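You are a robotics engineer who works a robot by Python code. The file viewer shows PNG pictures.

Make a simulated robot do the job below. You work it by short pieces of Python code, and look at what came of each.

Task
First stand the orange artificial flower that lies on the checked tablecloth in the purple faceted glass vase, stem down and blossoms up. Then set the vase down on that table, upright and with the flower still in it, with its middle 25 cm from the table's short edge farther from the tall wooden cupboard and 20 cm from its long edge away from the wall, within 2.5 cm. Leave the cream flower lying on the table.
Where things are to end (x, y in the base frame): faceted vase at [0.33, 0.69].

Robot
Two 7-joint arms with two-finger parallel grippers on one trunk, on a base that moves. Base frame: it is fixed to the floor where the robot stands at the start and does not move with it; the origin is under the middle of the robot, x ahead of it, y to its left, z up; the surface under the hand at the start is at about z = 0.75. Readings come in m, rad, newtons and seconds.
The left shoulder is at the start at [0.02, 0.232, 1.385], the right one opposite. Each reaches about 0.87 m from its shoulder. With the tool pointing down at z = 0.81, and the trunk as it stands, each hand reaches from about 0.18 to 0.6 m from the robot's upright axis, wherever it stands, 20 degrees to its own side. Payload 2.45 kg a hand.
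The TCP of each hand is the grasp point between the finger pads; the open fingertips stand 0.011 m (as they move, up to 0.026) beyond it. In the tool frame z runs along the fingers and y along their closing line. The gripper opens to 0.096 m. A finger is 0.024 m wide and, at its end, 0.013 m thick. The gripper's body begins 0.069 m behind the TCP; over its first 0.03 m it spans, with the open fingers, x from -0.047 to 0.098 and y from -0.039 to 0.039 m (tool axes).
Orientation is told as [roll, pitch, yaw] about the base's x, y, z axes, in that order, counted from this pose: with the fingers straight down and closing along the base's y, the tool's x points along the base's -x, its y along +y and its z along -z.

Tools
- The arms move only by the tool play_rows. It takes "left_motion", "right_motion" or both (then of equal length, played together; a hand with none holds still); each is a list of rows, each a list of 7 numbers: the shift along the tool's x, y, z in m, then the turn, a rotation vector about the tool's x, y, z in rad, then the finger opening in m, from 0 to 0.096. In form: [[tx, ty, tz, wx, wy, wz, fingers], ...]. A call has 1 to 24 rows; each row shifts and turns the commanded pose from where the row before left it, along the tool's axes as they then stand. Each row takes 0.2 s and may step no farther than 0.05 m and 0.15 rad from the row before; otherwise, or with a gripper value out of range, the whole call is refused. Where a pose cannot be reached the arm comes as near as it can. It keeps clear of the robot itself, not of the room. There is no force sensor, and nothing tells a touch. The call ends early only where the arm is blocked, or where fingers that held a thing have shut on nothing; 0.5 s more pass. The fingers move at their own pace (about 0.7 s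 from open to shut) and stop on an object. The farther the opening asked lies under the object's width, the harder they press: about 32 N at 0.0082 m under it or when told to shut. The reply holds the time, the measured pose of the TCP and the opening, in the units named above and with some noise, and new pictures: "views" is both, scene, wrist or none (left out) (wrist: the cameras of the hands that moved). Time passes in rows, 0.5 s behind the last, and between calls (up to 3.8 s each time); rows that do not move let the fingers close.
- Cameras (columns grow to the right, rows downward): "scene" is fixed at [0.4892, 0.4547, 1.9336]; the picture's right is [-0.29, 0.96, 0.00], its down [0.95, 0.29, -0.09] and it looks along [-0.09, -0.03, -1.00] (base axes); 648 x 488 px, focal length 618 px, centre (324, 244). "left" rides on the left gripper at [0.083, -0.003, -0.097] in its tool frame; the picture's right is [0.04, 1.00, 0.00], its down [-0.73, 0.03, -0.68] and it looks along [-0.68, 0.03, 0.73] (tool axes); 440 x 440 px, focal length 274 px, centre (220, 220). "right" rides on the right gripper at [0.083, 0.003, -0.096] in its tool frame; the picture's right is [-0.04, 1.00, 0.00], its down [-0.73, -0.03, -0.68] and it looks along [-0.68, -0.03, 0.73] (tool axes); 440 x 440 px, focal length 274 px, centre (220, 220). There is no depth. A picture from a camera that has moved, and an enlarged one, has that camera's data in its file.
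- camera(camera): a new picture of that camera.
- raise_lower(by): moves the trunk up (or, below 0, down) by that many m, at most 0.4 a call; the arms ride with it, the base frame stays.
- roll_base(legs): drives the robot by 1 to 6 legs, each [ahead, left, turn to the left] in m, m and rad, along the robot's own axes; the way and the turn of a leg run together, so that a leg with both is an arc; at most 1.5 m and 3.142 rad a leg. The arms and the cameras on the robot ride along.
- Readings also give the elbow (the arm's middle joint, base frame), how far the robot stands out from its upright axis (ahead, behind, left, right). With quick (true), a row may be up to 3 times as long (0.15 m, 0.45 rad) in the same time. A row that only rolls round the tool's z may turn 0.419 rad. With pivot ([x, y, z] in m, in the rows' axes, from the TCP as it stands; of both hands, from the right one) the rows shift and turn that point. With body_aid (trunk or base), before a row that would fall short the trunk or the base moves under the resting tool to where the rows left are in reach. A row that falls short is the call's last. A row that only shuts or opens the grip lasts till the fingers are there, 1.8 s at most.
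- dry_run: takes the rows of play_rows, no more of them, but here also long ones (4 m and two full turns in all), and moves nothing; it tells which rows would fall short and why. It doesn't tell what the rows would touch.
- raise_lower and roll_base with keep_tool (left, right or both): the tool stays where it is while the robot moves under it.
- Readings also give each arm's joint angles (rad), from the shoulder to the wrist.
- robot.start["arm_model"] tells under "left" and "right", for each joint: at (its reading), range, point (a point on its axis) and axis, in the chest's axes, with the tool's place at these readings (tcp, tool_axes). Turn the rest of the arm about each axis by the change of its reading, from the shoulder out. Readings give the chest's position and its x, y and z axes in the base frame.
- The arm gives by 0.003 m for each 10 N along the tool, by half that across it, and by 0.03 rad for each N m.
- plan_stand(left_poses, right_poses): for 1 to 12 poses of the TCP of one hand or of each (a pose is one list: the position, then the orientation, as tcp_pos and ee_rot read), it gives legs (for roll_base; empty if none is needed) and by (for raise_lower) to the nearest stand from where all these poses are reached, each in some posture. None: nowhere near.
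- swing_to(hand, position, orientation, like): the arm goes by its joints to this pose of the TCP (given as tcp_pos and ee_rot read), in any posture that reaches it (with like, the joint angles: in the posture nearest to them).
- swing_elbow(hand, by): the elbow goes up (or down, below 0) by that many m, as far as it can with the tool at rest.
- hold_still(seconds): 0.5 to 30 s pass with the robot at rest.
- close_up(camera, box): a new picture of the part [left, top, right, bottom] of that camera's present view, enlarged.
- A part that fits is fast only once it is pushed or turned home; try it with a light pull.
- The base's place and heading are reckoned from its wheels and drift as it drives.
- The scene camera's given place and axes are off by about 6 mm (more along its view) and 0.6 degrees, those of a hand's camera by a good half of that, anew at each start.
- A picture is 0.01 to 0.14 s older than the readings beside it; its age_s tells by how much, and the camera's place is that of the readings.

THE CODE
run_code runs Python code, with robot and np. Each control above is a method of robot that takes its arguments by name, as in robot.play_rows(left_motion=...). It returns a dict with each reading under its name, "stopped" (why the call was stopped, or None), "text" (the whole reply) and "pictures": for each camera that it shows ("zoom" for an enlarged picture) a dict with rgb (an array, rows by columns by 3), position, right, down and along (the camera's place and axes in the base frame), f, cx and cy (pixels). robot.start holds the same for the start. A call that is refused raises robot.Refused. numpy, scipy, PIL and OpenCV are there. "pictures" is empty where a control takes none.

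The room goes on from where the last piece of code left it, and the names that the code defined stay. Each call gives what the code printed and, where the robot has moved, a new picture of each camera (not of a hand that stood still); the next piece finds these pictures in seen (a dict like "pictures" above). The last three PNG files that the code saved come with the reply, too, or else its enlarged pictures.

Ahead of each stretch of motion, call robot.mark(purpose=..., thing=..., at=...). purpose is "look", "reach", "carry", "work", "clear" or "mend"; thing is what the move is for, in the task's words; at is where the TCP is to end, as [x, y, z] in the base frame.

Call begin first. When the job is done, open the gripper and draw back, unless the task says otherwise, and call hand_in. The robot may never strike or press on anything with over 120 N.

Request:
begin()

```text
The code runs in /workdir/runs/start0.
time_s: 0.0
left_tcp_pos: [0.4155, 0.4687, 0.9997]
left_ee_rot: [-0.001, 0.0, 0.0]
left_opening: 0.0962
left_joint angles: [0.264, 0.998, -0.295, 1.672, 1.019, -1.635, 0.244]
left_elbow: [0.1016, 0.5163, 1.2052]
right_tcp_pos: [0.447, 0.072, 1.0449]
right_ee_rot: [-0.002, 0.001, -0.002]
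right_opening: 0.0958
right_joint angles: [0.756, -0.099, -0.874, 1.447, 0.552, -1.981, 0.998]
right_elbow: [0.2669, -0.1748, 1.1536]
trunk travel left (down, up): [-0.552, 0.015]
robot x, y, heading: [-0.0014, -0.0042, -0.0]
stands out: [0.499, 0.276, 0.595, 0.29]
chest position: [0.0039, 0.0043, 1.3835]
chest axes: [[1.0, 0.0, -0.0031], [0.0, 1.0, -0.0033], [0.0031, 0.0033, 1.0]]
at 0 s; pictures: scene, right, left
```

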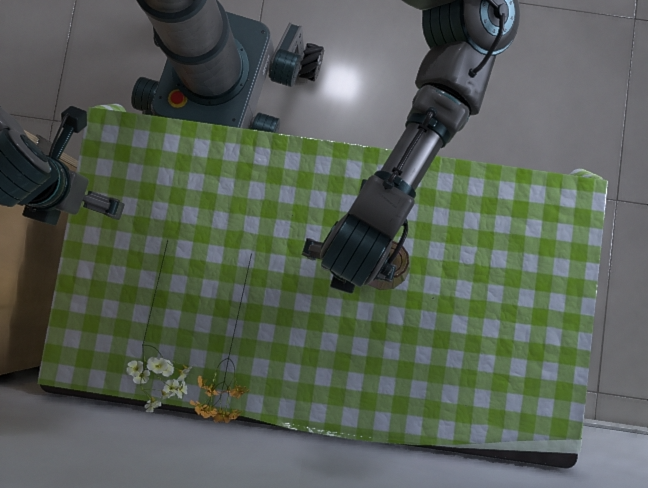

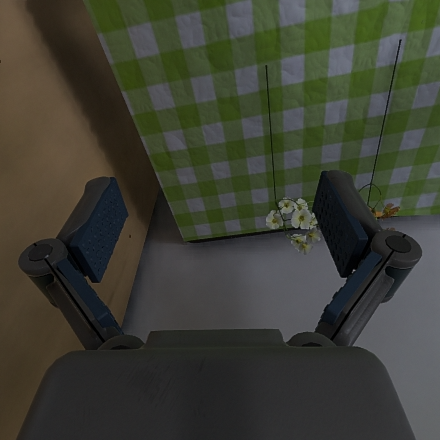

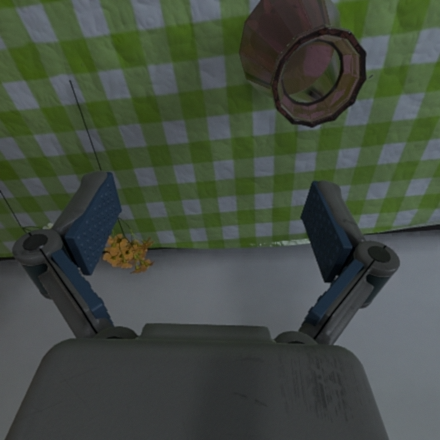

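```python
import json
from PIL import Image
s=robot.start
print(s.keys())
for k,v in s.items():
    if k not in('pictures','text'): print(k,v)
for k,p in s['pictures'].items():
    print(k,{a:b for a,b in p.items() if a!='rgb'})
z1=robot.close_up(camera='scene',box=[110,230,290,440])
z2=robot.close_up(camera='left',box=[220,0,400,140])
z3=robot.close_up(camera='scene',box=[320,210,440,310])
```

```text
dict_keys(['stopped', 'text', 'time_s', 'left_tcp_pos', 'left_ee_rot', 'left_opening', 'left_joint angles', 'left_elbow', 'right_tcp_pos', 'right_ee_rot', 'right_opening', 'right_joint angles', 'right_elbow', 'trunk travel left (down, up)', 'robot x, y, heading', 'stands out', 'chest position', 'chest axes', 'pictures', 'arm_model'])
stopped None
time_s 0.0
left_tcp_pos [0.4155, 0.4687, 0.9997]
left_ee_rot [-0.001, 0.0, 0.0]
left_opening 0.0962
left_joint angles [0.264, 0.998, -0.295, 1.672, 1.019, -1.635, 0.244]
left_elbow [0.1016, 0.5163, 1.2052]
right_tcp_pos [0.447, 0.072, 1.0449]
right_ee_rot [-0.002, 0.001, -0.002]
right_opening 0.0958
right_joint angles [0.756, -0.099, -0.874, 1.447, 0.552, -1.981, 0.998]
right_elbow [0.2669, -0.1748, 1.1536]
trunk travel left (down, up) [-0.552, 0.015]
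robot x, y, heading [-0.0014, -0.0042, -0.0]
stands out [0.499, 0.276, 0.595, 0.29]
chest position [0.0039, 0.0043, 1.3835]
chest axes [[1.0, 0.0, -0.0031], [0.0, 1.0, -0.0033], [0.0031, 0.0033, 1.0]]
arm_model {'left': {'at': [0.26337, 0.99746, -0.29409, 1.67133, 1.01997, -1.6359, 0.24452], 'range': [[-1.15192, 2.96706], [-0.40143, 2.56563], [-2.56563, 2.56563], [0.03491, 2.51327], [-2.86234, 2.86234], [-2.00713, 2.00713], [-3.00197, 3.00197]], 'point': [[0.0155, 0.1568, 0.0018], [0.0155, 0.2278, 0.002], [0.0302, 0.3145, -0.0516], [0.0946, 0.5119, -0.1761], [0.2001, 0.5125, -0.1848], [0.4086, 0.4606, -0.17], [0.4089, 0.4609, -0.225]], 'axis': [[0.0, -1.0, -0.0033], [0.9647, -0.0009, 0.2635], [-0.1429, -0.8418, 0.5205], [-0.0678, -0.5163, -0.8537], [-0.9681, 0.241, -0.0688], [-0.2411, -0.9705, -0.0071], [-0.0053, -0.006, 1.0]], 'slides': [False, False, False, False, False, False, False], 'tcp': [0.4097, 0.4618, -0.3766], 'tool_axes': [[-1.0, -0.0009, -0.0054], [-0.001, 1.0, 0.006], [0.0053, 0.006, -1.0]]}, 'right': {'at': [0.75573, -0.09896, -0.87511, 1.44601, 0.551, -1.9806, 0.99903], 'range': [[-1.15192, 2.96706], [-0.40143, 2.56563], [-2.56563, 2.56563], [0.03491, 2.51327], [-2.86234, 2.86234], [-2.00713, 2.00713], [-3.00197, 3.00197]], 'point': [[0.0155, -0.166, 0.0007], [0.0155, -0.237, 0.0005], [0.086, -0.2266, -0.0738], [0.2631, -0.1791, -0.232], [0.3324, -0.101, -0.2146], [0.439, 0.0646, -0.1274], [0.4393, 0.0649, -0.1824]], 'axis': [[0.0, -1.0, -0.0033], [-0.7256, 0.0023, -0.6882], [0.6848, 0.1011, -0.7217], [0.6005, -0.6394, 0.4802], [0.4949, 0.7688, 0.4049], [0.8404, -0.5419, 0.0017], [0.0053, 0.005, -1.0]], 'slides': [False, False, False, False, False, False, False], 'tcp': [0.4401, 0.0657, -0.334], 'tool_axes': [[-1.0, 0.0009, -0.0053], [0.0009, 1.0, 0.005],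 [0.0053, 0.005, -1.0]]}}
scene {'position': array([0.4892, 0.4547, 1.9336]), 'right': array([-0.2944,  0.9557,  0.    ]), 'down': array([ 0.9517,  0.2932, -0.0913]), 'along': array([-0.0872, -0.0269, -0.9958]), 'f': 617.7, 'cx': 324.0, 'cy': 244.0, 'age_s': 0.027}
right {'position': array([0.3628, 0.0754, 1.143 ]), 'right': array([ 4.140e-02,  9.992e-01, -1.000e-04]), 'down': array([ 0.7339, -0.0304,  0.6786]), 'along': array([ 0.678 , -0.0283, -0.7345]), 'f': 274.0, 'cx': 220.0, 'cy': 220.0, 'age_s': 0.02}
left {'position': array([0.3338, 0.4647, 1.0977]), 'right': array([-4.070e-02,  9.992e-01,  3.000e-04]), 'down': array([0.7343, 0.0297, 0.6782]), 'along': array([ 0.6776,  0.0278, -0.7349]), 'f': 274.0, 'cx': 220.0, 'cy': 220.0, 'age_s': 0.031}
at 0 s; pictures: 002_zoom.png, 003_zoom.png, 004_zoom.png
```

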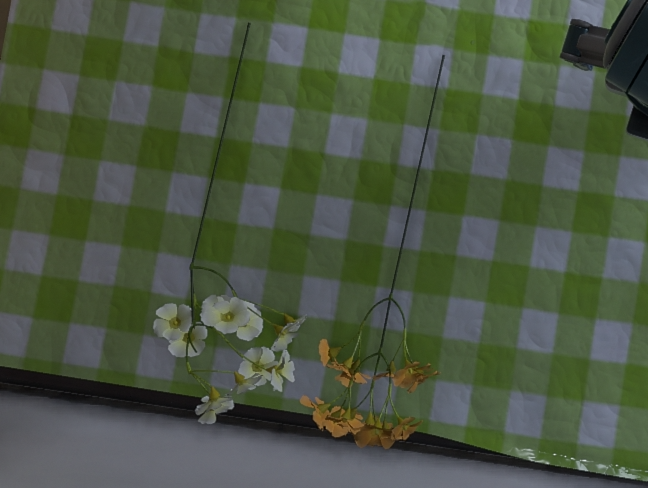

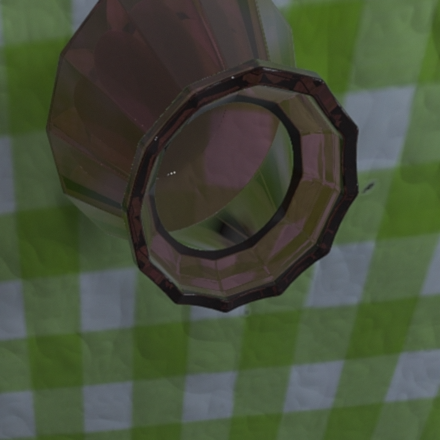

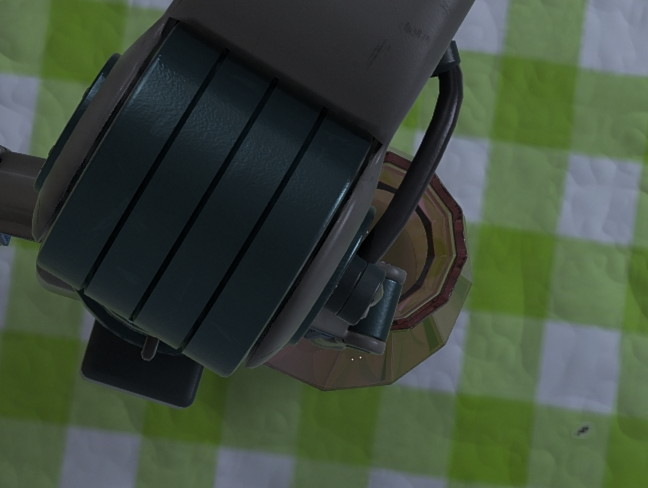

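```python
def ray(p,u,v):
    d=np.array(p['along'])+np.array(p['right'])*(u-p['cx'])/p['f']+np.array(p['down'])*(v-p['cy'])/p['f']
    return np.array(p['position']),d/np.linalg.norm(d)
def onz(p,u,v,z):
    o,d=ray(p,u,v); return o+d*(z-o[2])/d[2]
def proj(p,X):
    d=np.array(X)-np.array(p['position'])
    a=d@np.array(p['along'])
    return np.array([p['cx']+p['f']*(d@np.array(p['right']))/a,p['cy']+p['f']*(d@np.array(p['down']))/a])
def tri(*rs):
    A=np.zeros((3,3));b=np.zeros(3)
    for o,d in rs:
        M=np.eye(3)-np.outer(d,d);A+=M;b+=M@o
    X=np.linalg.solve(A,b)
    return X,[float(np.linalg.norm(np.cross(X-o,d))) for o,d in rs]
np.set_printoptions(precision=4,suppress=True)
S=s['pictures']['scene'];L0=s['pictures']['left'];R0=s['pictures']['right']
for n,uv in dict(c1=(89,108),c2=(607,180),c3=(577,465),c4=(39,385),otip=(251,254),ofork=(229,358),ohead=(216,410),ctip=(167,240),vase=(385,265)).items():
    print(n,onz(S,*uv,0.75))
print('otip',tri(ray(S,251,254),ray(L0,71,81),ray(R0,400,40)))
print('ctip',tri(ray(S,167,240),ray(R0,267,65)))
print(z1['pictures']['zoom'].keys(), {a:b for a,b in z1['pictures']['zoom'].items() if a!='rgb'})
z4=robot.close_up(camera='left',box=[20,60,240,280])
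z5=robot.close_up(camera='right',box=[220,20,440,240])
z6=robot.close_up(camera='scene',box=[180,340,270,430])
```

```text
c1 [ 0.2651 -0.0973  0.75  ]
c2 [0.1044 0.9114 0.75  ]
c3 [0.6419 0.995  0.75  ]
c4 [ 0.7987 -0.0121  0.75  ]
otip [0.4453 0.2944 0.75  ]
ofork [0.6455 0.3147 0.75  ]
ohead [0.7444 0.3211 0.75  ]
ctip [0.4672 0.1316 0.75  ]
vase [0.3898 0.5465 0.75  ]
otip (array([0.4412, 0.2931, 0.7455]), [0.0039851863412409, 0.0015940252365688149, 0.003299210925605578])
ctip (array([0.4636, 0.1311, 0.74  ]), [0.00404006131109832, 0.0040400613110984284])
dict_keys(['position', 'right', 'down', 'along', 'f', 'cx', 'cy', 'age_s', 'rgb']) {'position': array([0.4892, 0.4547, 1.9336]), 'right': array([-0.2944,  0.9557,  0.    ]), 'down': array([ 0.9517,  0.2932, -0.0913]), 'along': array([-0.0872, -0.0269, -0.9958]), 'f': 1435.4, 'cx': 612.2, 'cy': 32.5, 'age_s': 0.027}
at 0 s; pictures: 005_zoom.png, 006_zoom.png, 007_zoom.png
```

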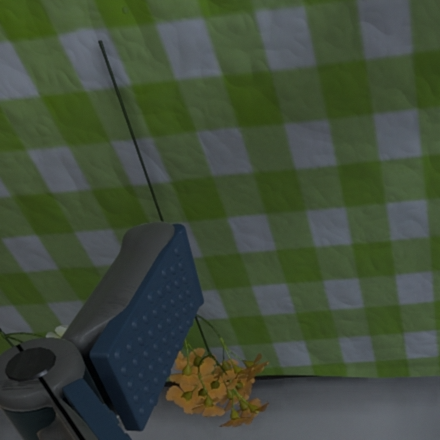

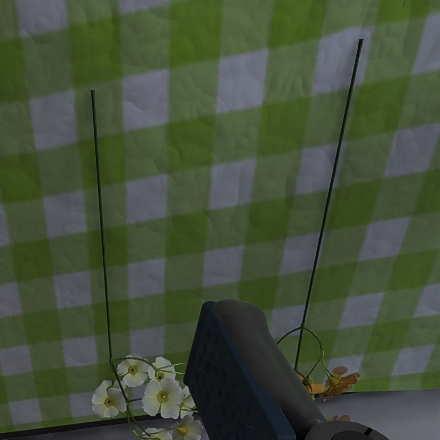

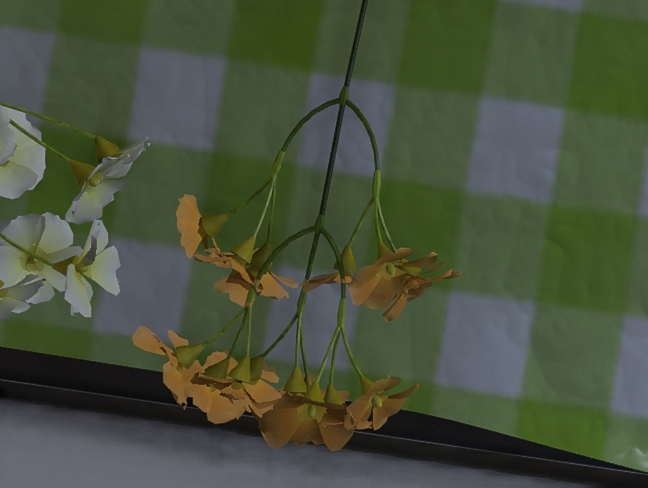

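```python
from scipy.optimize import least_squares
Z2=z2['pictures']['zoom'];Z3=z3['pictures']['zoom']
rimL=[(257,60),(319,76),(357,128),(358,193),(327,254),(279,295),(225,311),(177,303),(138,268),(123,208),(139,140),(188,85)]
rimS=[(463,213),(467,254),(452,294),(421,323),(403,154)]
def res(q):
    return [np.linalg.norm(onz(P,*uv,q[2])[:2]-q[:2])-q[3] for P,pts in((Z2,rimL),(Z3,rimS)) for uv in pts]
r=least_squares(res,[0.4,0.53,0.92,0.03]);print(r.x,np.round(r.fun,4))
Z4=z4['pictures']['zoom'];Z5=z5['pictures']['zoom'];Z6=z6['pictures']['zoom'];Z1=z1['pictures']['zoom']
print('tip',tri(ray(Z1,443,55),ray(Z4,101,41),ray(Z5,361,39)), tri(ray(Z4,101,41),ray(Z5,361,39)))
print('fork',tri(ray(Z6,343,98),ray(Z5,303,326)))
z7=robot.close_up(camera='scene',box=[100,0,340,150])
z8=robot.close_up(camera='scene',box=[355,235,420,300])
z9=robot.close_up(camera='left',box=[265,20,375,130])
```

```text
[0.3918 0.5388 0.8826 0.0349] [-0.0008 -0.0017 -0.0014 -0.0004  0.0002  0.0005  0.0001 -0.0002 -0.0004
 -0.0001  0.001   0.0004  0.002   0.0015  0.0003 -0.0013  0.0004]
tip (array([0.4405, 0.2931, 0.7462]), [0.004038469000458453, 0.001741615280514435, 0.003237895153349352]) (array([0.438 , 0.2926, 0.7486]), [0.0011208987452114203, 0.001120898745211438])
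fork (array([0.642 , 0.3171, 0.763 ]), [0.0026801819539721506, 0.002680181953972234])
at 0 s; pictures: 008_zoom.png, 009_zoom.png, 010_zoom.png
```

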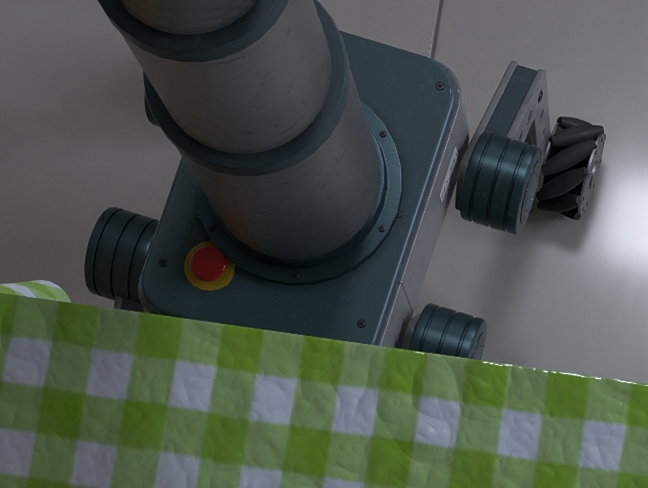

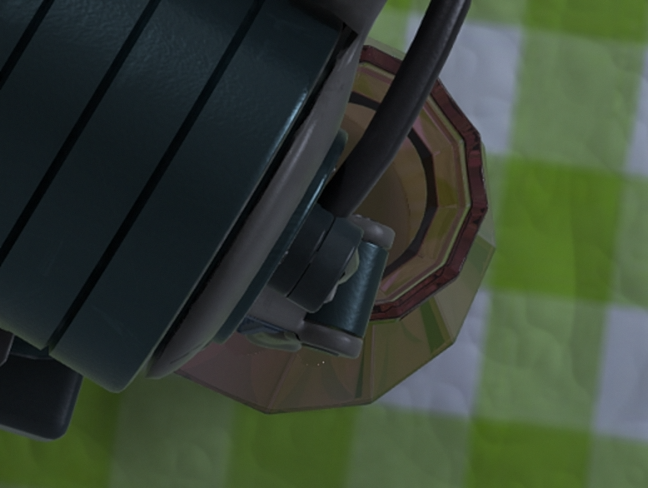

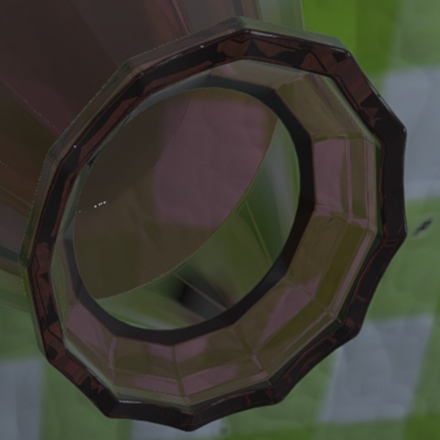

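```python
za=robot.close_up(camera='scene',box=[0,80,160,260])
zb=robot.close_up(camera='scene',box=[0,240,200,440])
zc=robot.camera(camera='right')
def save(p,name,g=1.0,sc=1):
    a=np.clip(255*(p['rgb']/255.)**g,0,255).astype(np.uint8);im=Image.fromarray(a)
    im=im.resize((im.width*sc,im.height*sc),Image.LANCZOS);im.save(name);return im
save(za['pictures']['zoom'],'a.png',0.6);save(zb['pictures']['zoom'],'b.png',0.6);save(zc['pictures']['right'],'c.png',0.55,2)
```

```text
at 0 s; pictures: a.png, b.png, c.png
```

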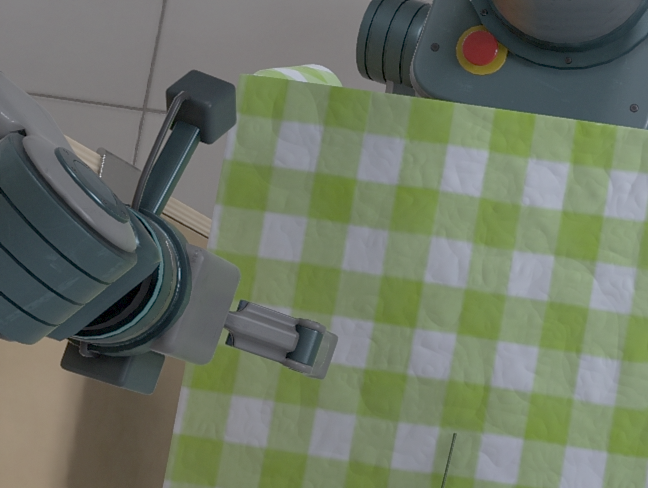

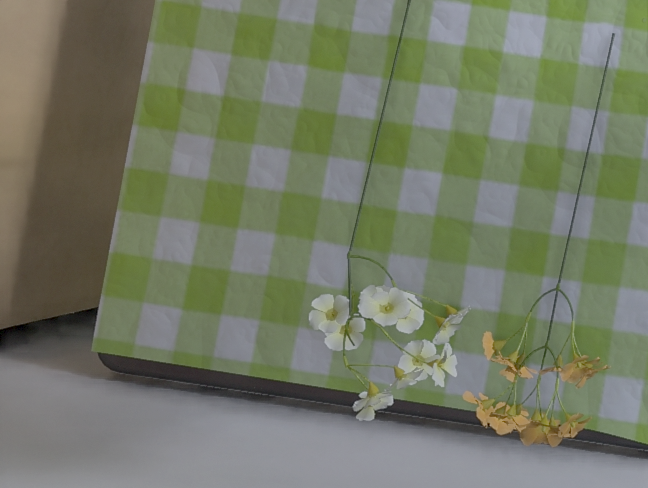

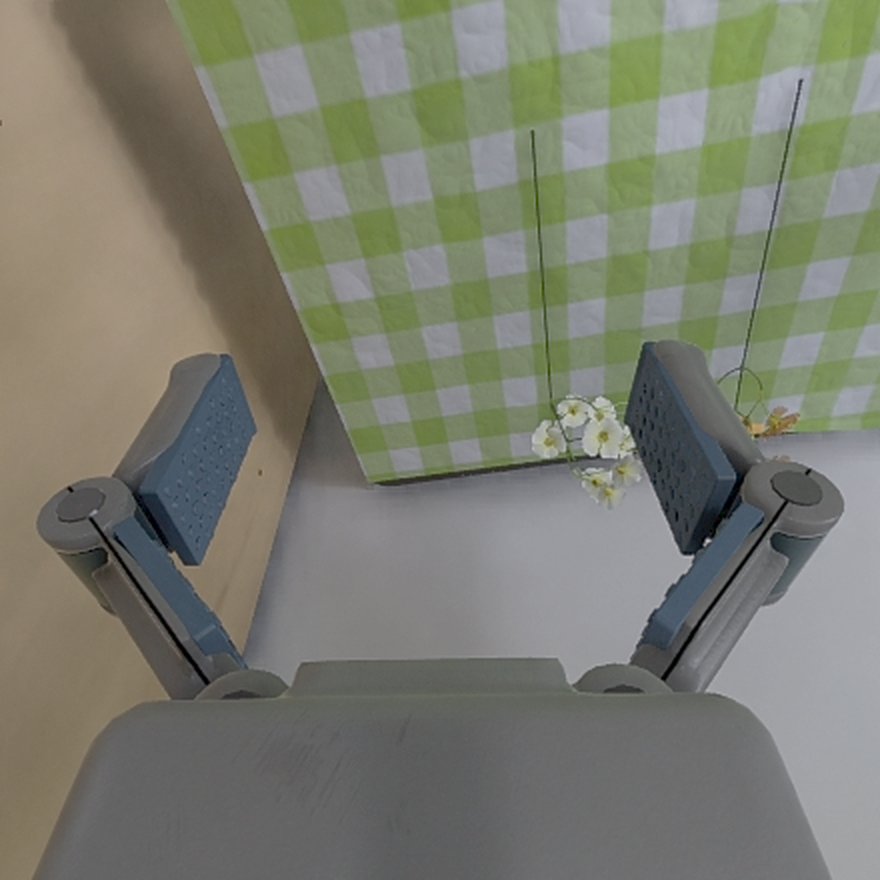

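```python
from scipy.spatial.transform import Rotation as Rot, Slerp
def h(r): 
    o,d=r; d=np.array([d[0],d[1],0]);return np.array([o[0],o[1],0]),d/np.linalg.norm(d)
back=tri(h(ray(S,20,371)),h(ray(R0,140,262)))[0];print('back',back)
front=tri(h(ray(S,70,158)),(back,np.array([0.9876,0.157,0])))[0];print('front',front)
RB=np.diag([-1.,1,-1])
def RM(rpy): return Rot.from_euler('xyz',rpy).as_matrix()@RB
def RPY(R): return Rot.from_matrix(R@RB.T).as_euler('xyz')
def mkrows(p0,R0_,poses):
    rows=[];p=np.array(p0,float);R=R0_
    for q,Q,g in poses:
        rows.append([*(R.T@(np.array(q)-p)),*Rot.from_matrix(R.T@Q).as_rotvec(),float(g)]);p=np.array(q,float);R=Q
    return [[float(x) for x in r] for r in rows]
p0=np.array(s['left_tcp_pos']);Rl=RM(s['left_ee_rot'])
for pitch in (0,-0.2,-0.35):
    rows=mkrows(p0,Rl,[([0.6,0.312,0.99],RM([0,pitch,0.11]),0.04),([0.6,0.312,0.77],RM([0,pitch,0.11]),0.04)])
    print(pitch,robot.dry_run(left_motion=rows)['text'])
print(robot.plan_stand(left_poses=[[0.605,0.312,0.765,0,-0.07,0.11],[0.39,0.54,1.08,0,-1.57,0.4],[0.39,0.54,0.92,0,-1.57,0.4],[0.33,0.69,0.86,0,-1.1,0.8]]))
```

```text
back [ 0.8196 -0.1151  0.    ]
front [ 0.3512 -0.1896  0.    ]
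0 left hand would fall short: row 2 (row 2: the arm is stretched; short by 0.093 m and 0.0 rad; the last pose is in reach with the trunk moved by -0.2 m; with body_aid the robot looks for a place from which the rows are in reach)
-0.2 left hand would fall short: row 2 (row 2: the arm is stretched; short by 0.03 m and 0.0 rad; the last pose is in reach with the trunk moved by -0.15 m; with body_aid the robot looks for a place from which the rows are in reach)
-0.35 every row is in reach
{'stopped': None, 'text': 'legs: []\nby: -0.4', 'legs': [], 'by': -0.4, 'pictures': {}}
at 0 s; pictures: scene
```

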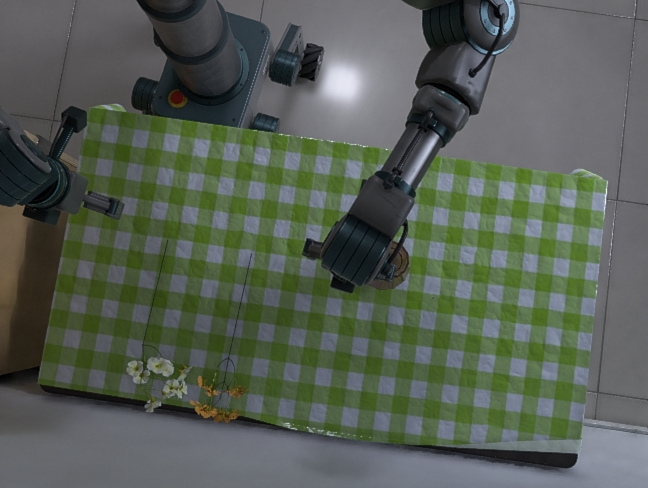

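```python
st=s
shots=[]
def cur(): return np.array(st['left_tcp_pos']),RM(st['left_ee_rot'])
def ease(n):
    t=np.arange(1,n+1)/n; return (1-np.cos(np.pi*t))/2
def line(p1,R1,g0,g1,n):
    p,R=cur();sl=Slerp([0,1],Rot.from_matrix([R,R1]))
    return [(p+(np.array(p1)-p)*e,sl(min(e,1)).as_matrix(),g0+(g1-g0)*e) for e in ease(n)]
def play(poses,views='none'):
    global st
    rows=mkrows(*cur(),poses)
    st=robot.play_rows(left_motion=rows,views=views);print(st['text']);return st
poses=line([0.617,0.314,1.035],RM([0,-0.07,0.115]),0.096,0.04,10)
print(robot.dry_run(left_motion=mkrows(*cur(),poses))['text'])
robot.mark(purpose='reach',thing='orange artificial flower',at=[0.617,0.314,0.778])
play(poses);
```

```text
every row is in reach
time_s: 3.3
left_tcp_pos: [0.6155, 0.313, 1.0371]
left_ee_rot: [0.002, -0.069, 0.114]
left_opening: 0.0417
left_joint angles: [0.909, 0.443, -0.586, 1.08, 0.7, -1.696, 0.354]
left_elbow: [0.284, 0.3633, 1.2126]
right_tcp_pos: [0.447, 0.0718, 1.0449]
right_ee_rot: [-0.004, 0.001, 0.0]
right_opening: 0.0958
right_joint angles: [0.756, -0.101, -0.876, 1.447, 0.55, -1.983, 1.002]
right_elbow: [0.2702, -0.1712, 1.1524]
left joints allow a turn about the tool's z of: [3.491, -3.316]
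trunk travel left (down, up): [-0.552, 0.015]
robot x, y, heading: [-0.0014, -0.0042, -0.0]
stands out: [0.659, 0.276, 0.443, 0.291]
chest position: [0.0063, 0.003, 1.3846]
chest axes: [[1.0, 0.0, -0.0041], [0.0, 1.0, -0.0022], [0.0041, 0.0022, 1.0]]
at 3 s; pictures: scene, left
```

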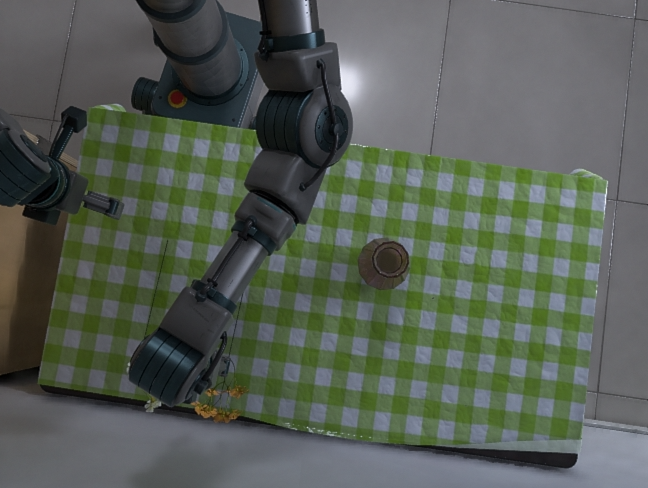

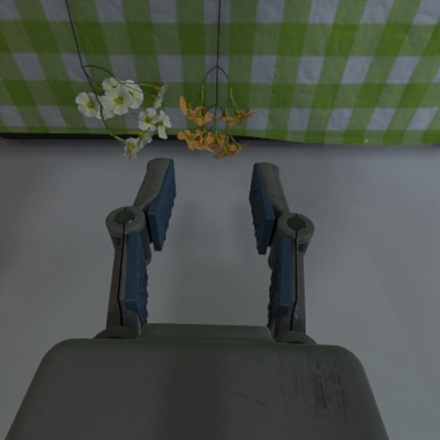

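```python
import cv2
L1=seen['left'];S1=seen['scene'];st1=st
ZV=robot.close_up(camera='scene',box=[345,225,425,300])['pictures']['zoom']
ZS=robot.close_up(camera='scene',box=[230,190,520,440])['pictures']['zoom']
ZL1=robot.close_up(camera='left',box=[130,0,300,170])['pictures']['zoom']
def ortho(P,z,x0=0.1,x1=0.85,y0=-0.15,y1=1.05,res=0.001):
    X,Y=np.meshgrid(np.arange(x0,x1,res),np.arange(y0,y1,res),indexing='ij')
    d=np.stack([X,Y,np.full_like(X,z)],-1)-P['position'];a=d@P['along']
    u=P['cx']+P['f']*(d@P['right'])/a-0.5;v=P['cy']+P['f']*(d@P['down'])/a-0.5
    u[a<=0]=-10
    return cv2.remap(P['rgb'],u.astype(np.float32),v.astype(np.float32),cv2.INTER_CUBIC)
ims=[ortho(P,0.747) for P in (S1,L0,L1,R0)]
a=np.vstack([np.hstack(ims[:2]),np.hstack(ims[2:])]);Image.fromarray((255*(a/255.)**0.6).astype(np.uint8)).resize((1600,1000)).save('a.png')
save(ZV,'b.png',0.7);save(ZL1,'c.png',0.6,2);
```

```text
at 3 s; pictures: a.png, b.png, c.png
```

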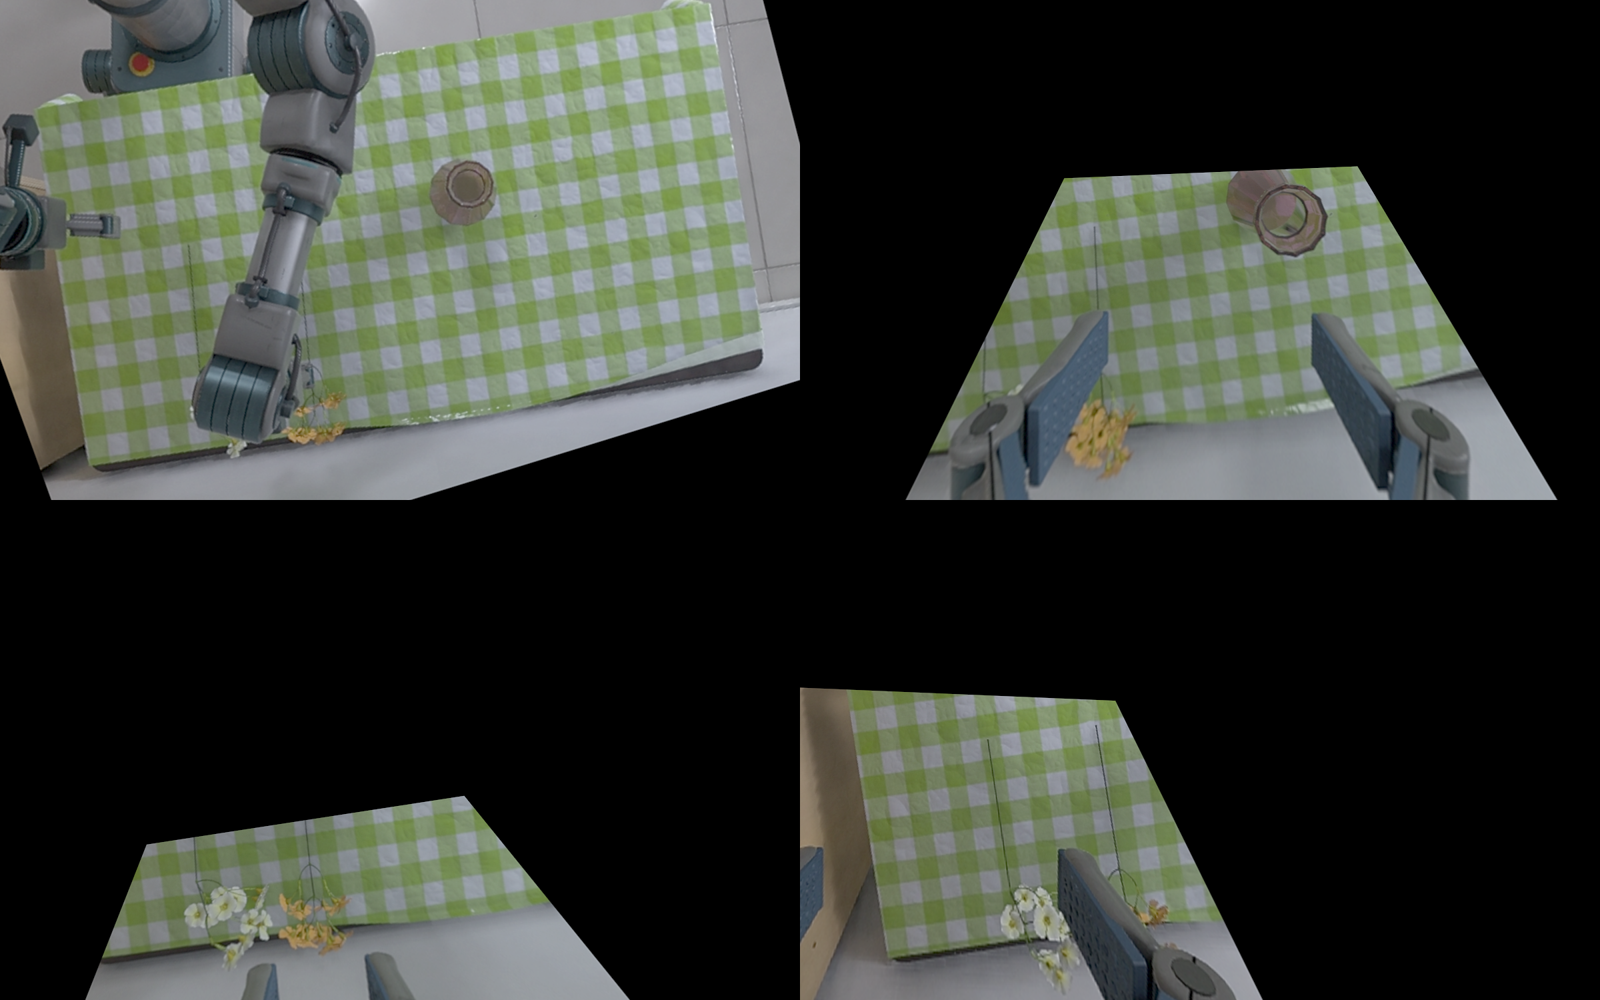

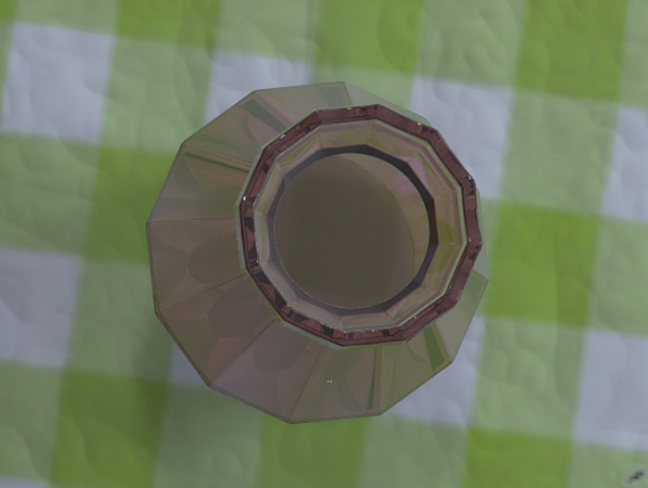

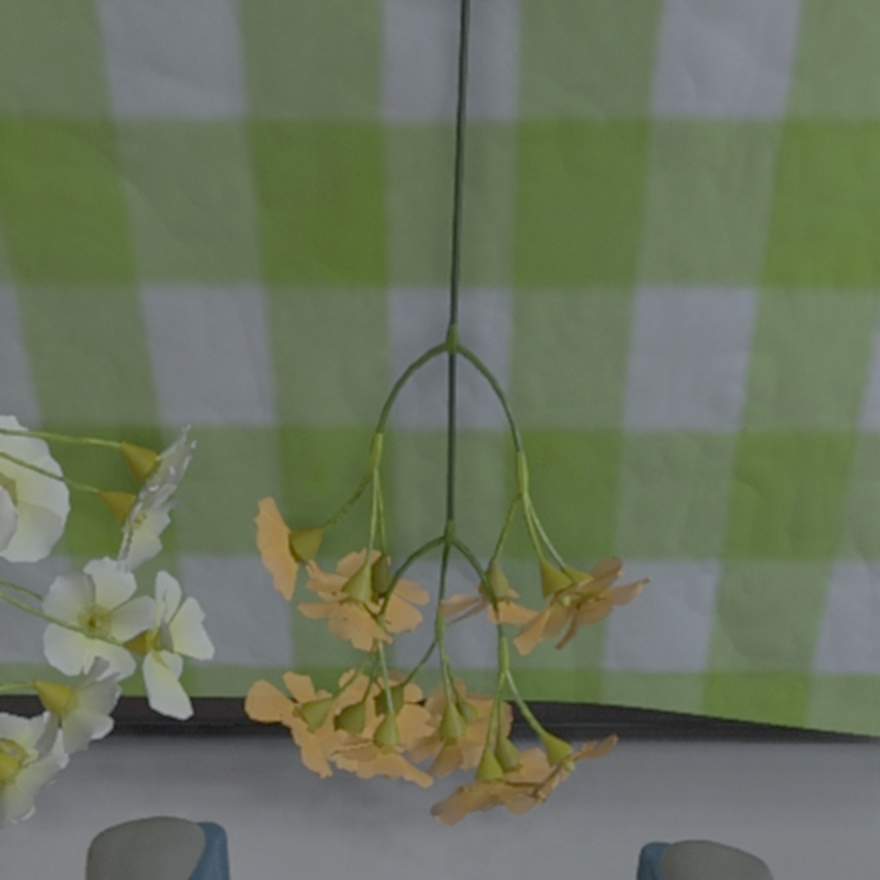

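```python
def feat(im):
    f=im.astype(np.float32)+2
    return cv2.GaussianBlur(f[...,2]/f[...,1],(0,0),1.2)
def matches(A,B,z=0.747,w=30,sr=16):
    a=ortho(A,z);b=ortho(B,z);fa=feat(a);fb=feat(b);out=[]
    for i in range(w+sr,a.shape[0]-w-sr,30):
        for j in range(w+sr,a.shape[1]-w-sr,30):
            if a[i-w-2:i+w+2,j-w-2:j+w+2].sum(-1).min()<40 or b[i-w-sr:i+w+sr,j-w-sr:j+w+sr].sum(-1).min()<10: continue
            t=fa[i-w:i+w,j-w:j+w]
            pa=a[i-w:i+w,j-w:j+w].astype(float)
            if t.std()<0.12 or pa[...,1].min()<0.6*np.median(pa[...,1]) or (pa[...,0]>1.1*pa[...,1]).mean()>0.002: continue
            c=cv2.matchTemplate(fb[i-w-sr:i+w+sr,j-w-sr:j+w+sr],t,cv2.TM_CCOEFF_NORMED)
            k,l=np.unravel_index(c.argmax(),c.shape)
            if c[k,l]<0.965 or min(k,l)==0 or max(k,l)==2*sr: continue
            dk=(c[k-1,l]-c[k+1,l])/(2*(c[k-1,l]-2*c[k,l]+c[k+1,l]));dl=(c[k,l-1]-c[k,l+1])/(2*(c[k,l-1]-2*c[k,l]+c[k,l+1]))
            X=np.array([0.1+i*.001,-0.15+j*.001,z]);Y=X+[(k+dk-sr)*.001,(l+dl-sr)*.001,0]
            out.append((proj(A,X),proj(B,Y)))
    return np.array(out)
def corr(P,q):
    M=np.array([P['right'],P['down'],P['along']]).T
    M=Rot.from_matrix(M).as_matrix()
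    N=M@Rot.from_rotvec(q[3:]).as_matrix()
    Q=dict(P);Q.update(position=P['position']+M@q[:3],right=N[:,0],down=N[:,1],along=N[:,2]);return Q
def onzv(P,uv,z):
    d=P['along']+np.outer((uv[:,0]-P['cx'])/P['f'],P['right'])+np.outer((uv[:,1]-P['cy'])/P['f'],P['down'])
    return P['position']+d*((z-P['position'][2])/d[:,2])[:,None]
views={'S':(S,'s'),'S1':(S1,'s'),'L0':(L0,'l'),'L1':(L1,'l'),'R0':(R0,'r')}
pairs={}
def addpairs(ps):
    for a,b in ps:
        m=matches(views[a][0],views[b][0]);print(a,b,len(m))
        if len(m):pairs[a,b]=m
addpairs([('L0','S'),('L0','S1'),('L1','S'),('R0','S'),('L1','L0'),('R0','L0')])
def solve():
    global CAL,zt,PER
    hv=[k for k in views if views[k][1]!='s']
    def unpack(x):
        return dict(s=x[1:7],l=x[7:13],r=x[13:19]),{k:x[19+6*i:25+6*i] for i,k in enumerate(hv)}
    sig=np.array([.005,.005,.012,.008,.008,.008]+[.003]*3+[.005]*3+[.003]*3+[.005]*3+([.0005]*3+[.0015]*3)*len(hv))
    def f(x):
        c,per=unpack(x);V={k:corr(P,c[t]+per.get(k,0)) for k,(P,t) in views.items()}
        r=[((onzv(V[a],m[:,0],x[0])-onzv(V[b],m[:,1],x[0]))[:,:2]/0.0007).ravel() for (a,b),m in pairs.items()]
        return np.concatenate(r+[x[1:]/sig])
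    r=least_squares(f,np.r_[0.747,np.zeros(len(sig))],loss='soft_l1',f_scale=2,x_scale=0.003)
    CAL,PER=unpack(r.x);zt=r.x[0]
    sd=np.sqrt(np.diag(np.linalg.inv(r.jac.T@r.jac)))
    print('zt',zt,sd[0],'rms',np.sqrt(np.mean(r.fun**2))*0.7,CAL,PER,sd[1:19])
solve()
cs=lambda P:corr(P,CAL['s'])
cl=lambda P,k=None:corr(P,CAL['l']+PER.get(k,0))
cr=lambda P,k=None:corr(P,CAL['r']+PER.get(k,0))
def report():
    print('tip',tri(ray(cs(Z1),443,55),ray(cl(Z4),101,41),ray(cr(Z5),361,39)))
    print('fork',tri(ray(cs(Z6),343,99),ray(cr(Z5),303,326),ray(cl(ZL1),226,173)))
    print('fork2',tri(ray(cs(Z6),319,227),ray(cl(ZL1),224.5,269)))
    back=tri(h(ray(cs(S),20,371)),h(ray(cr(R0),140,262)))[0];print('back',back)
    print('front',tri(h(ray(cs(za['pictures']['zoom']),200,218)),(back,np.array([0.9876,0.157,0])))[0])
    for n,uv in dict(c1=(89,108),c2=(607,180),c3=(577,465),c4=(39,385)).items(): print(n,onz(cs(S),*uv,zt))
    rimS=[(317,111),(379,104),(436,128),(474,178),(482,240),(458,299),(408,337),(345,346),(286,322),(248,272),(239,208),(265,149)]
    def res(q): return [np.linalg.norm(onz(P,*uv,q[2])[:2]-q[:2])-q[3] for P,pts in((cl(Z2),rimL),(cs(ZV),rimS)) for uv in pts]
    r=least_squares(res,[0.4,0.53,0.92,0.03]);print('rim',r.x,np.std(r.fun))
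    Z9=z9['pictures']['zoom']
    nS=[(327,156),(368,152),(405,168),(427,200),(431,240),(415,277),(384,302),(343,307),(304,293),(279,262),(274,219),(291,180)]
    nL=[(212,86),(255,96),(287,130),(300,180),(293,226),(262,280),(215,316),(165,332),(120,325),(86,300),(74,250)]
    def res(q): return [np.linalg.norm(onz(P,*uv,q[2])[:2]-q[:2])-q[3] for P,pts in((cl(Z9),nL),(cs(ZV),nS)) for uv in pts]
    r=least_squares(res,[0.4,0.53,0.92,0.03]);print('neck in',r.x,np.std(r.fun))
    bS=[(343,82),(255,91),(184,141),(147,221),(155,311),(208,386),(292,423),(381,415),(453,363),(489,281)]
    bL=[(62,53),(47,131),(62,195)]
    def res(q): return [np.linalg.norm(onz(P,*uv,q[2])[:2]-q[:2])-q[3] for P,pts in((cl(Z2),bL),(cs(ZV),bS)) for uv in pts]
    r=least_squares(res,[0.39,0.54,0.78,0.05]);print('belly',r.x,np.std(r.fun))
report()
```

```text
L0 S 98
L0 S1 92
L1 S 36
R0 S 59
L1 L0 29
R0 L0 4
zt 0.7479785473267652 0.0028135361521962215 rms 0.5547437837551842 {'s': array([-0.0029, -0.0013,  0.0119,  0.0049, -0.0001,  0.0012]), 'l': array([ 0.0026,  0.0007, -0.0025,  0.0058, -0.0031, -0.0076]), 'r': array([-0.0001,  0.0004,  0.0016, -0.0009,  0.0014, -0.0034])} {'L0': array([ 0.0001,  0.0001,  0.0002, -0.0008, -0.0001, -0.0002]), 'L1': array([-0.0001, -0.0001, -0.0003,  0.0014, -0.0002, -0.0003]), 'R0': array([-0.    ,  0.    ,  0.    , -0.0001,  0.0001, -0.0003])} [0.0035 0.0036 0.0037 0.0032 0.0028 0.0025 0.0022 0.0022 0.0022 0.0017
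 0.0022 0.0022 0.0024 0.0022 0.0023 0.0024 0.0027 0.0025]
tip (array([0.4377, 0.291 , 0.7486]), [0.0005644469971383591, 0.0003523240942104777, 0.0002855991981145965])
fork (array([0.6351, 0.3129, 0.7709]), [0.0005875532171932778, 0.0009495115563020006, 0.0010791720799177905])
fork2 (array([0.6766, 0.3186, 0.7798]), [0.0001480262983442987, 0.00014802629834431835])
back [ 0.803  -0.1063  0.    ]
front [ 0.3469 -0.1788  0.    ]
c1 [ 0.2591 -0.0988  0.748 ]
c2 [0.1009 0.9031 0.748 ]
c3 [0.6343 0.9842 0.748 ]
c4 [ 0.7886 -0.0137  0.748 ]
rim [0.3856 0.5349 0.899  0.0317] 0.0006630727554329481
neck in [0.3889 0.5302 0.9375 0.0204] 0.006391167948336544
belly [0.3862 0.5346 0.7936 0.0488] 0.0001630521009587026
at 3 s; pictures: none, as the robot has not moved
```

```python
ZH=robot.close_up(camera='scene',box=[0,105,100,180])['pictures']['zoom']
ZB=robot.close_up(camera='scene',box=[0,200,120,400])['pictures']['zoom']
ZR=robot.close_up(camera='right',box=[30,170,200,340])['pictures']['zoom']
save(ZH,'a.png',0.6);save(ZB,'b.png',0.5);save(ZR,'c.png',0.5,2)
for a,b in (((72,0),(55,118)),((637,0),(597,410))):
    d=onz(cs(S),*b,0)-onz(cs(S),*a,0);print(np.arctan2(d[1],d[0]))
print({k:v for k,v in z9['pictures']['zoom'].items() if k!='rgb'},{k:v for k,v in Z2.items() if k!='rgb'})
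```

```text
0.19924174379887144
0.1564801539585629
{'position': array([0.3338, 0.4647, 1.0977]), 'right': array([-0.0407,  0.9992,  0.0003]), 'down': array([0.7343, 0.0297, 0.6782]), 'along': array([ 0.6776,  0.0278, -0.7349]), 'f': 1096.0, 'cx': -180.0, 'cy': 800.0, 'age_s': 0.031} {'position': array([0.3338, 0.4647, 1.0977]), 'right': array([-0.0407,  0.9992,  0.0003]), 'down': array([0.7343, 0.0297, 0.6782]), 'along': array([ 0.6776,  0.0278, -0.7349]), 'f': 669.8, 'cx': -0.0, 'cy': 537.8, 'age_s': 0.031}
at 3 s; pictures: a.png, b.png, c.png
```

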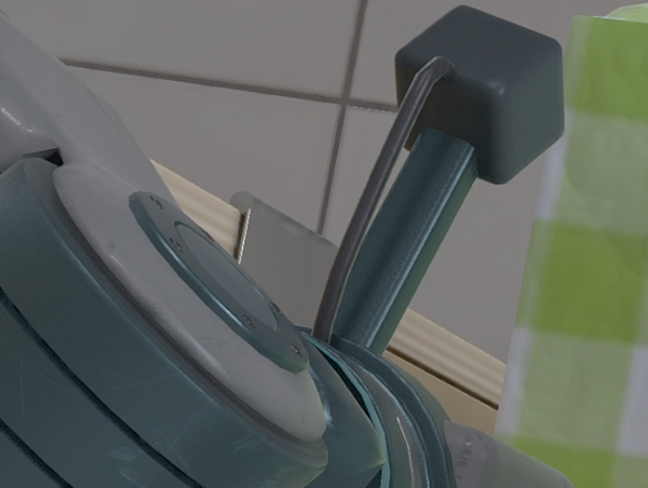

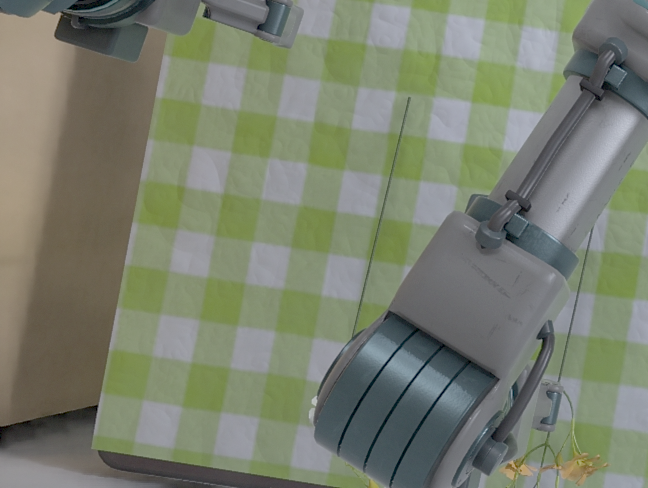

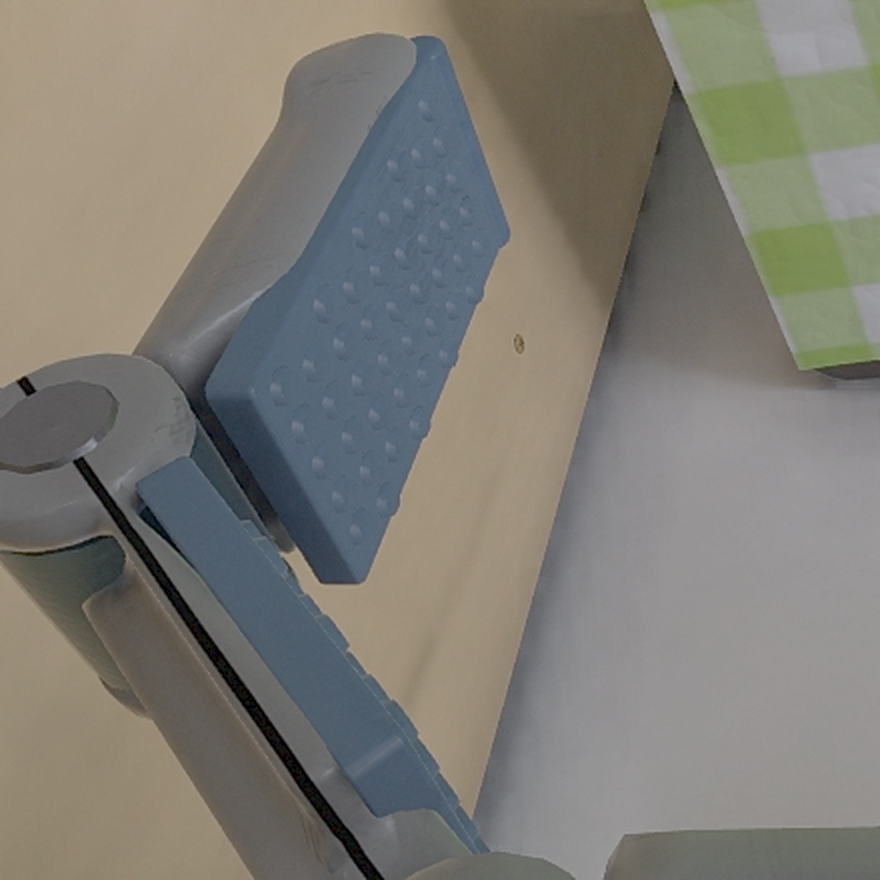

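```python
rows=[[d,0,0,0,0,0,0.096] for d in (0.015,0.025,0.015)]
print(robot.dry_run(right_motion=rows)['text'])
robot.mark(purpose='clear',thing='tall wooden cupboard',at=[0.392,0.072,1.045])
st=robot.play_rows(right_motion=rows,views='none');print(st['text'])
```

```text
every row is in reach
time_s: 4.9
left_tcp_pos: [0.616, 0.3132, 1.0372]
left_ee_rot: [0.002, -0.069, 0.112]
left_opening: 0.0417
left_joint angles: [0.911, 0.442, -0.586, 1.077, 0.702, -1.695, 0.353]
left_elbow: [0.284, 0.3633, 1.2126]
right_tcp_pos: [0.3912, 0.0723, 1.0473]
right_ee_rot: [-0.002, 0.001, 0.0]
right_opening: 0.0958
right_joint angles: [0.77, 0.0, -1.047, 1.653, 0.717, -1.988, 1.236]
right_elbow: [0.2691, -0.205, 1.1495]
right joints allow a turn about the tool's z of: [1.745, -4.538]
trunk travel left (down, up): [-0.552, 0.015]
robot x, y, heading: [-0.0014, -0.0042, -0.0]
stands out: [0.659, 0.276, 0.442, 0.297]
chest position: [0.0062, 0.0027, 1.3843]
chest axes: [[1.0, 0.0, -0.004], [0.0, 1.0, -0.002], [0.004, 0.002, 1.0]]
at 5 s; pictures: scene, right
```

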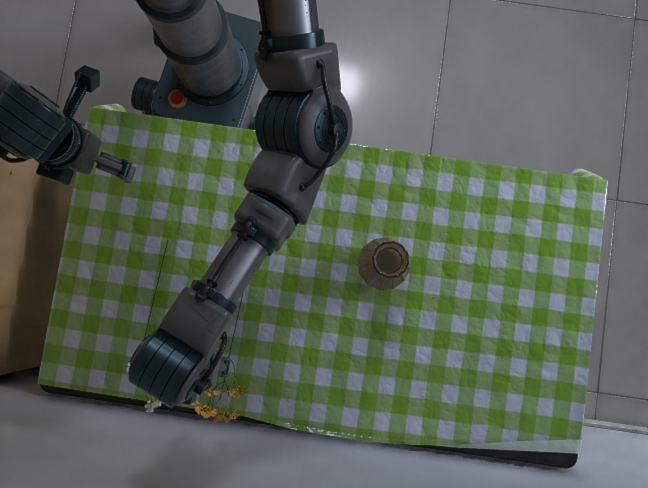

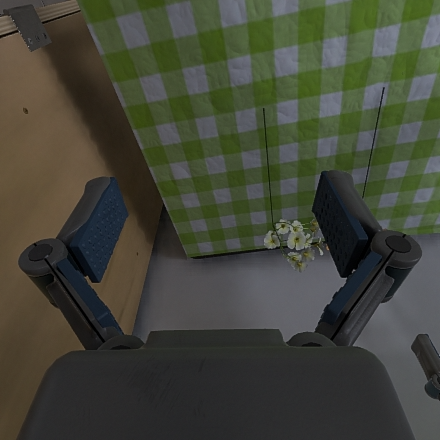

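```python
R1=seen['right'];views['R1']=(R1,'r');addpairs([('R1','S'),('R1','R0'),('R1','L0')]);solve()
ZR1=robot.close_up(camera='right',box=[0,0,130,130])['pictures']['zoom'];save(ZR1,'a.png',0.55,2)
ZH1=robot.close_up(camera='scene',box=[0,105,100,180])['pictures']['zoom'];save(ZH1,'b.png',0.55)
print('screw',tri(ray(cr(R1),25,110.5),ray(cr(R0),0,61.5)))
print('corner',tri(h(ray(cs(ZH),460,337)),h(ray(cr(R1),60,3))))
print('gap',tri(h(ray(cs(ZH),450,382)),h(ray(cr(R1),62,16))))
```

```text
R1 S 81
R1 R0 60
R1 L0 10
zt 0.7482998777310516 0.0027364423825847013 rms 0.46940769848718344 {'s': array([-0.0036, -0.0017,  0.0128,  0.0042,  0.0002,  0.0008]), 'l': array([ 0.0024,  0.0009, -0.0022,  0.0056, -0.0026, -0.0078]), 'r': array([ 0.0005,  0.0004,  0.0014, -0.002 ,  0.0016, -0.0034])} {'L0': array([ 0.0001,  0.0001,  0.0002, -0.0009, -0.0001, -0.0003]), 'L1': array([-0.    , -0.0001, -0.0003,  0.0015, -0.0001, -0.0003]), 'R0': array([-0.0002,  0.    ,  0.0006,  0.0001, -0.0003, -0.0006]), 'R1': array([ 0.0002,  0.    , -0.0005, -0.0003,  0.0004,  0.0003])} [0.0032 0.0031 0.0036 0.0025 0.0024 0.0025 0.0021 0.0021 0.0022 0.0017
 0.0022 0.0021 0.0023 0.0022 0.0022 0.0017 0.0021 0.0021]
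screw (array([ 0.433 , -0.1739,  0.7985]), [0.001092864528763295, 0.0010928645287632916])
corner (array([ 0.3431, -0.1816,  0.    ]), [8.326672684688674e-17, 1.5959455978986625e-16])
gap (array([ 0.3587, -0.1808,  0.    ]), [3.608224830031759e-16, 3.5388358909926865e-16])
at 5 s; pictures: a.png, b.png
```

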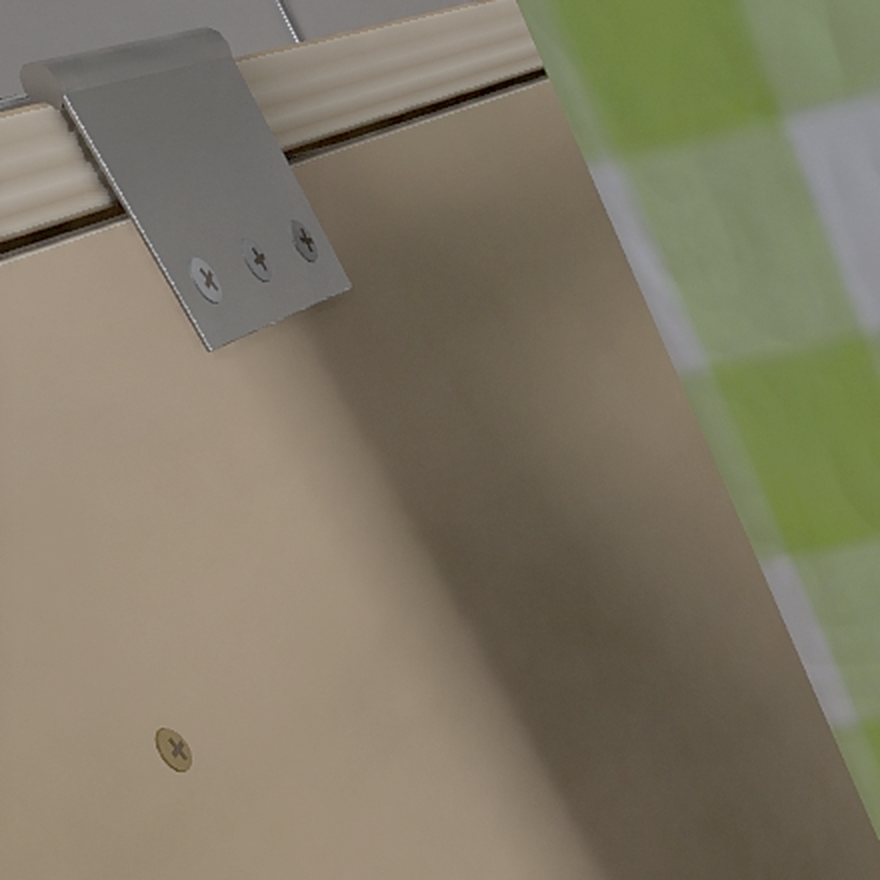

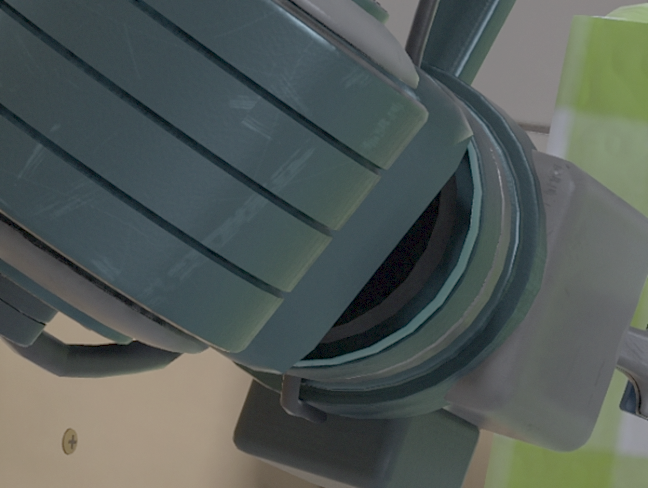

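```python
robot.mark(purpose='reach',thing='orange artificial flower',at=[0.615,0.311,0.781])
st=robot.raise_lower(by=-0.14);print(st['text'])
```

```text
time_s: 7.2
left_tcp_pos: [0.6155, 0.3124, 0.8969]
left_ee_rot: [0.002, -0.069, 0.111]
left_opening: 0.0417
left_joint angles: [0.869, 0.368, -0.405, 1.096, 0.536, -1.758, 0.274]
left_elbow: [0.2895, 0.3456, 1.0483]
right_tcp_pos: [0.3897, 0.0722, 0.9081]
right_ee_rot: [-0.002, 0.001, 0.0]
right_opening: 0.0958
right_joint angles: [0.749, -0.017, -1.016, 1.667, 0.672, -2.018, 1.213]
right_elbow: [0.2631, -0.2, 0.9995]
trunk travel left (down, up): [-0.412, 0.155]
robot x, y, heading: [-0.0013, -0.0042, -0.0]
stands out: [0.659, 0.277, 0.419, 0.296]
chest position: [0.0078, 0.0023, 1.2439]
chest axes: [[0.9998, 0.0, -0.0188], [0.0, 1.0, -0.0019], [0.0188, 0.0019, 0.9998]]
at 7 s; pictures: scene, right, left
```

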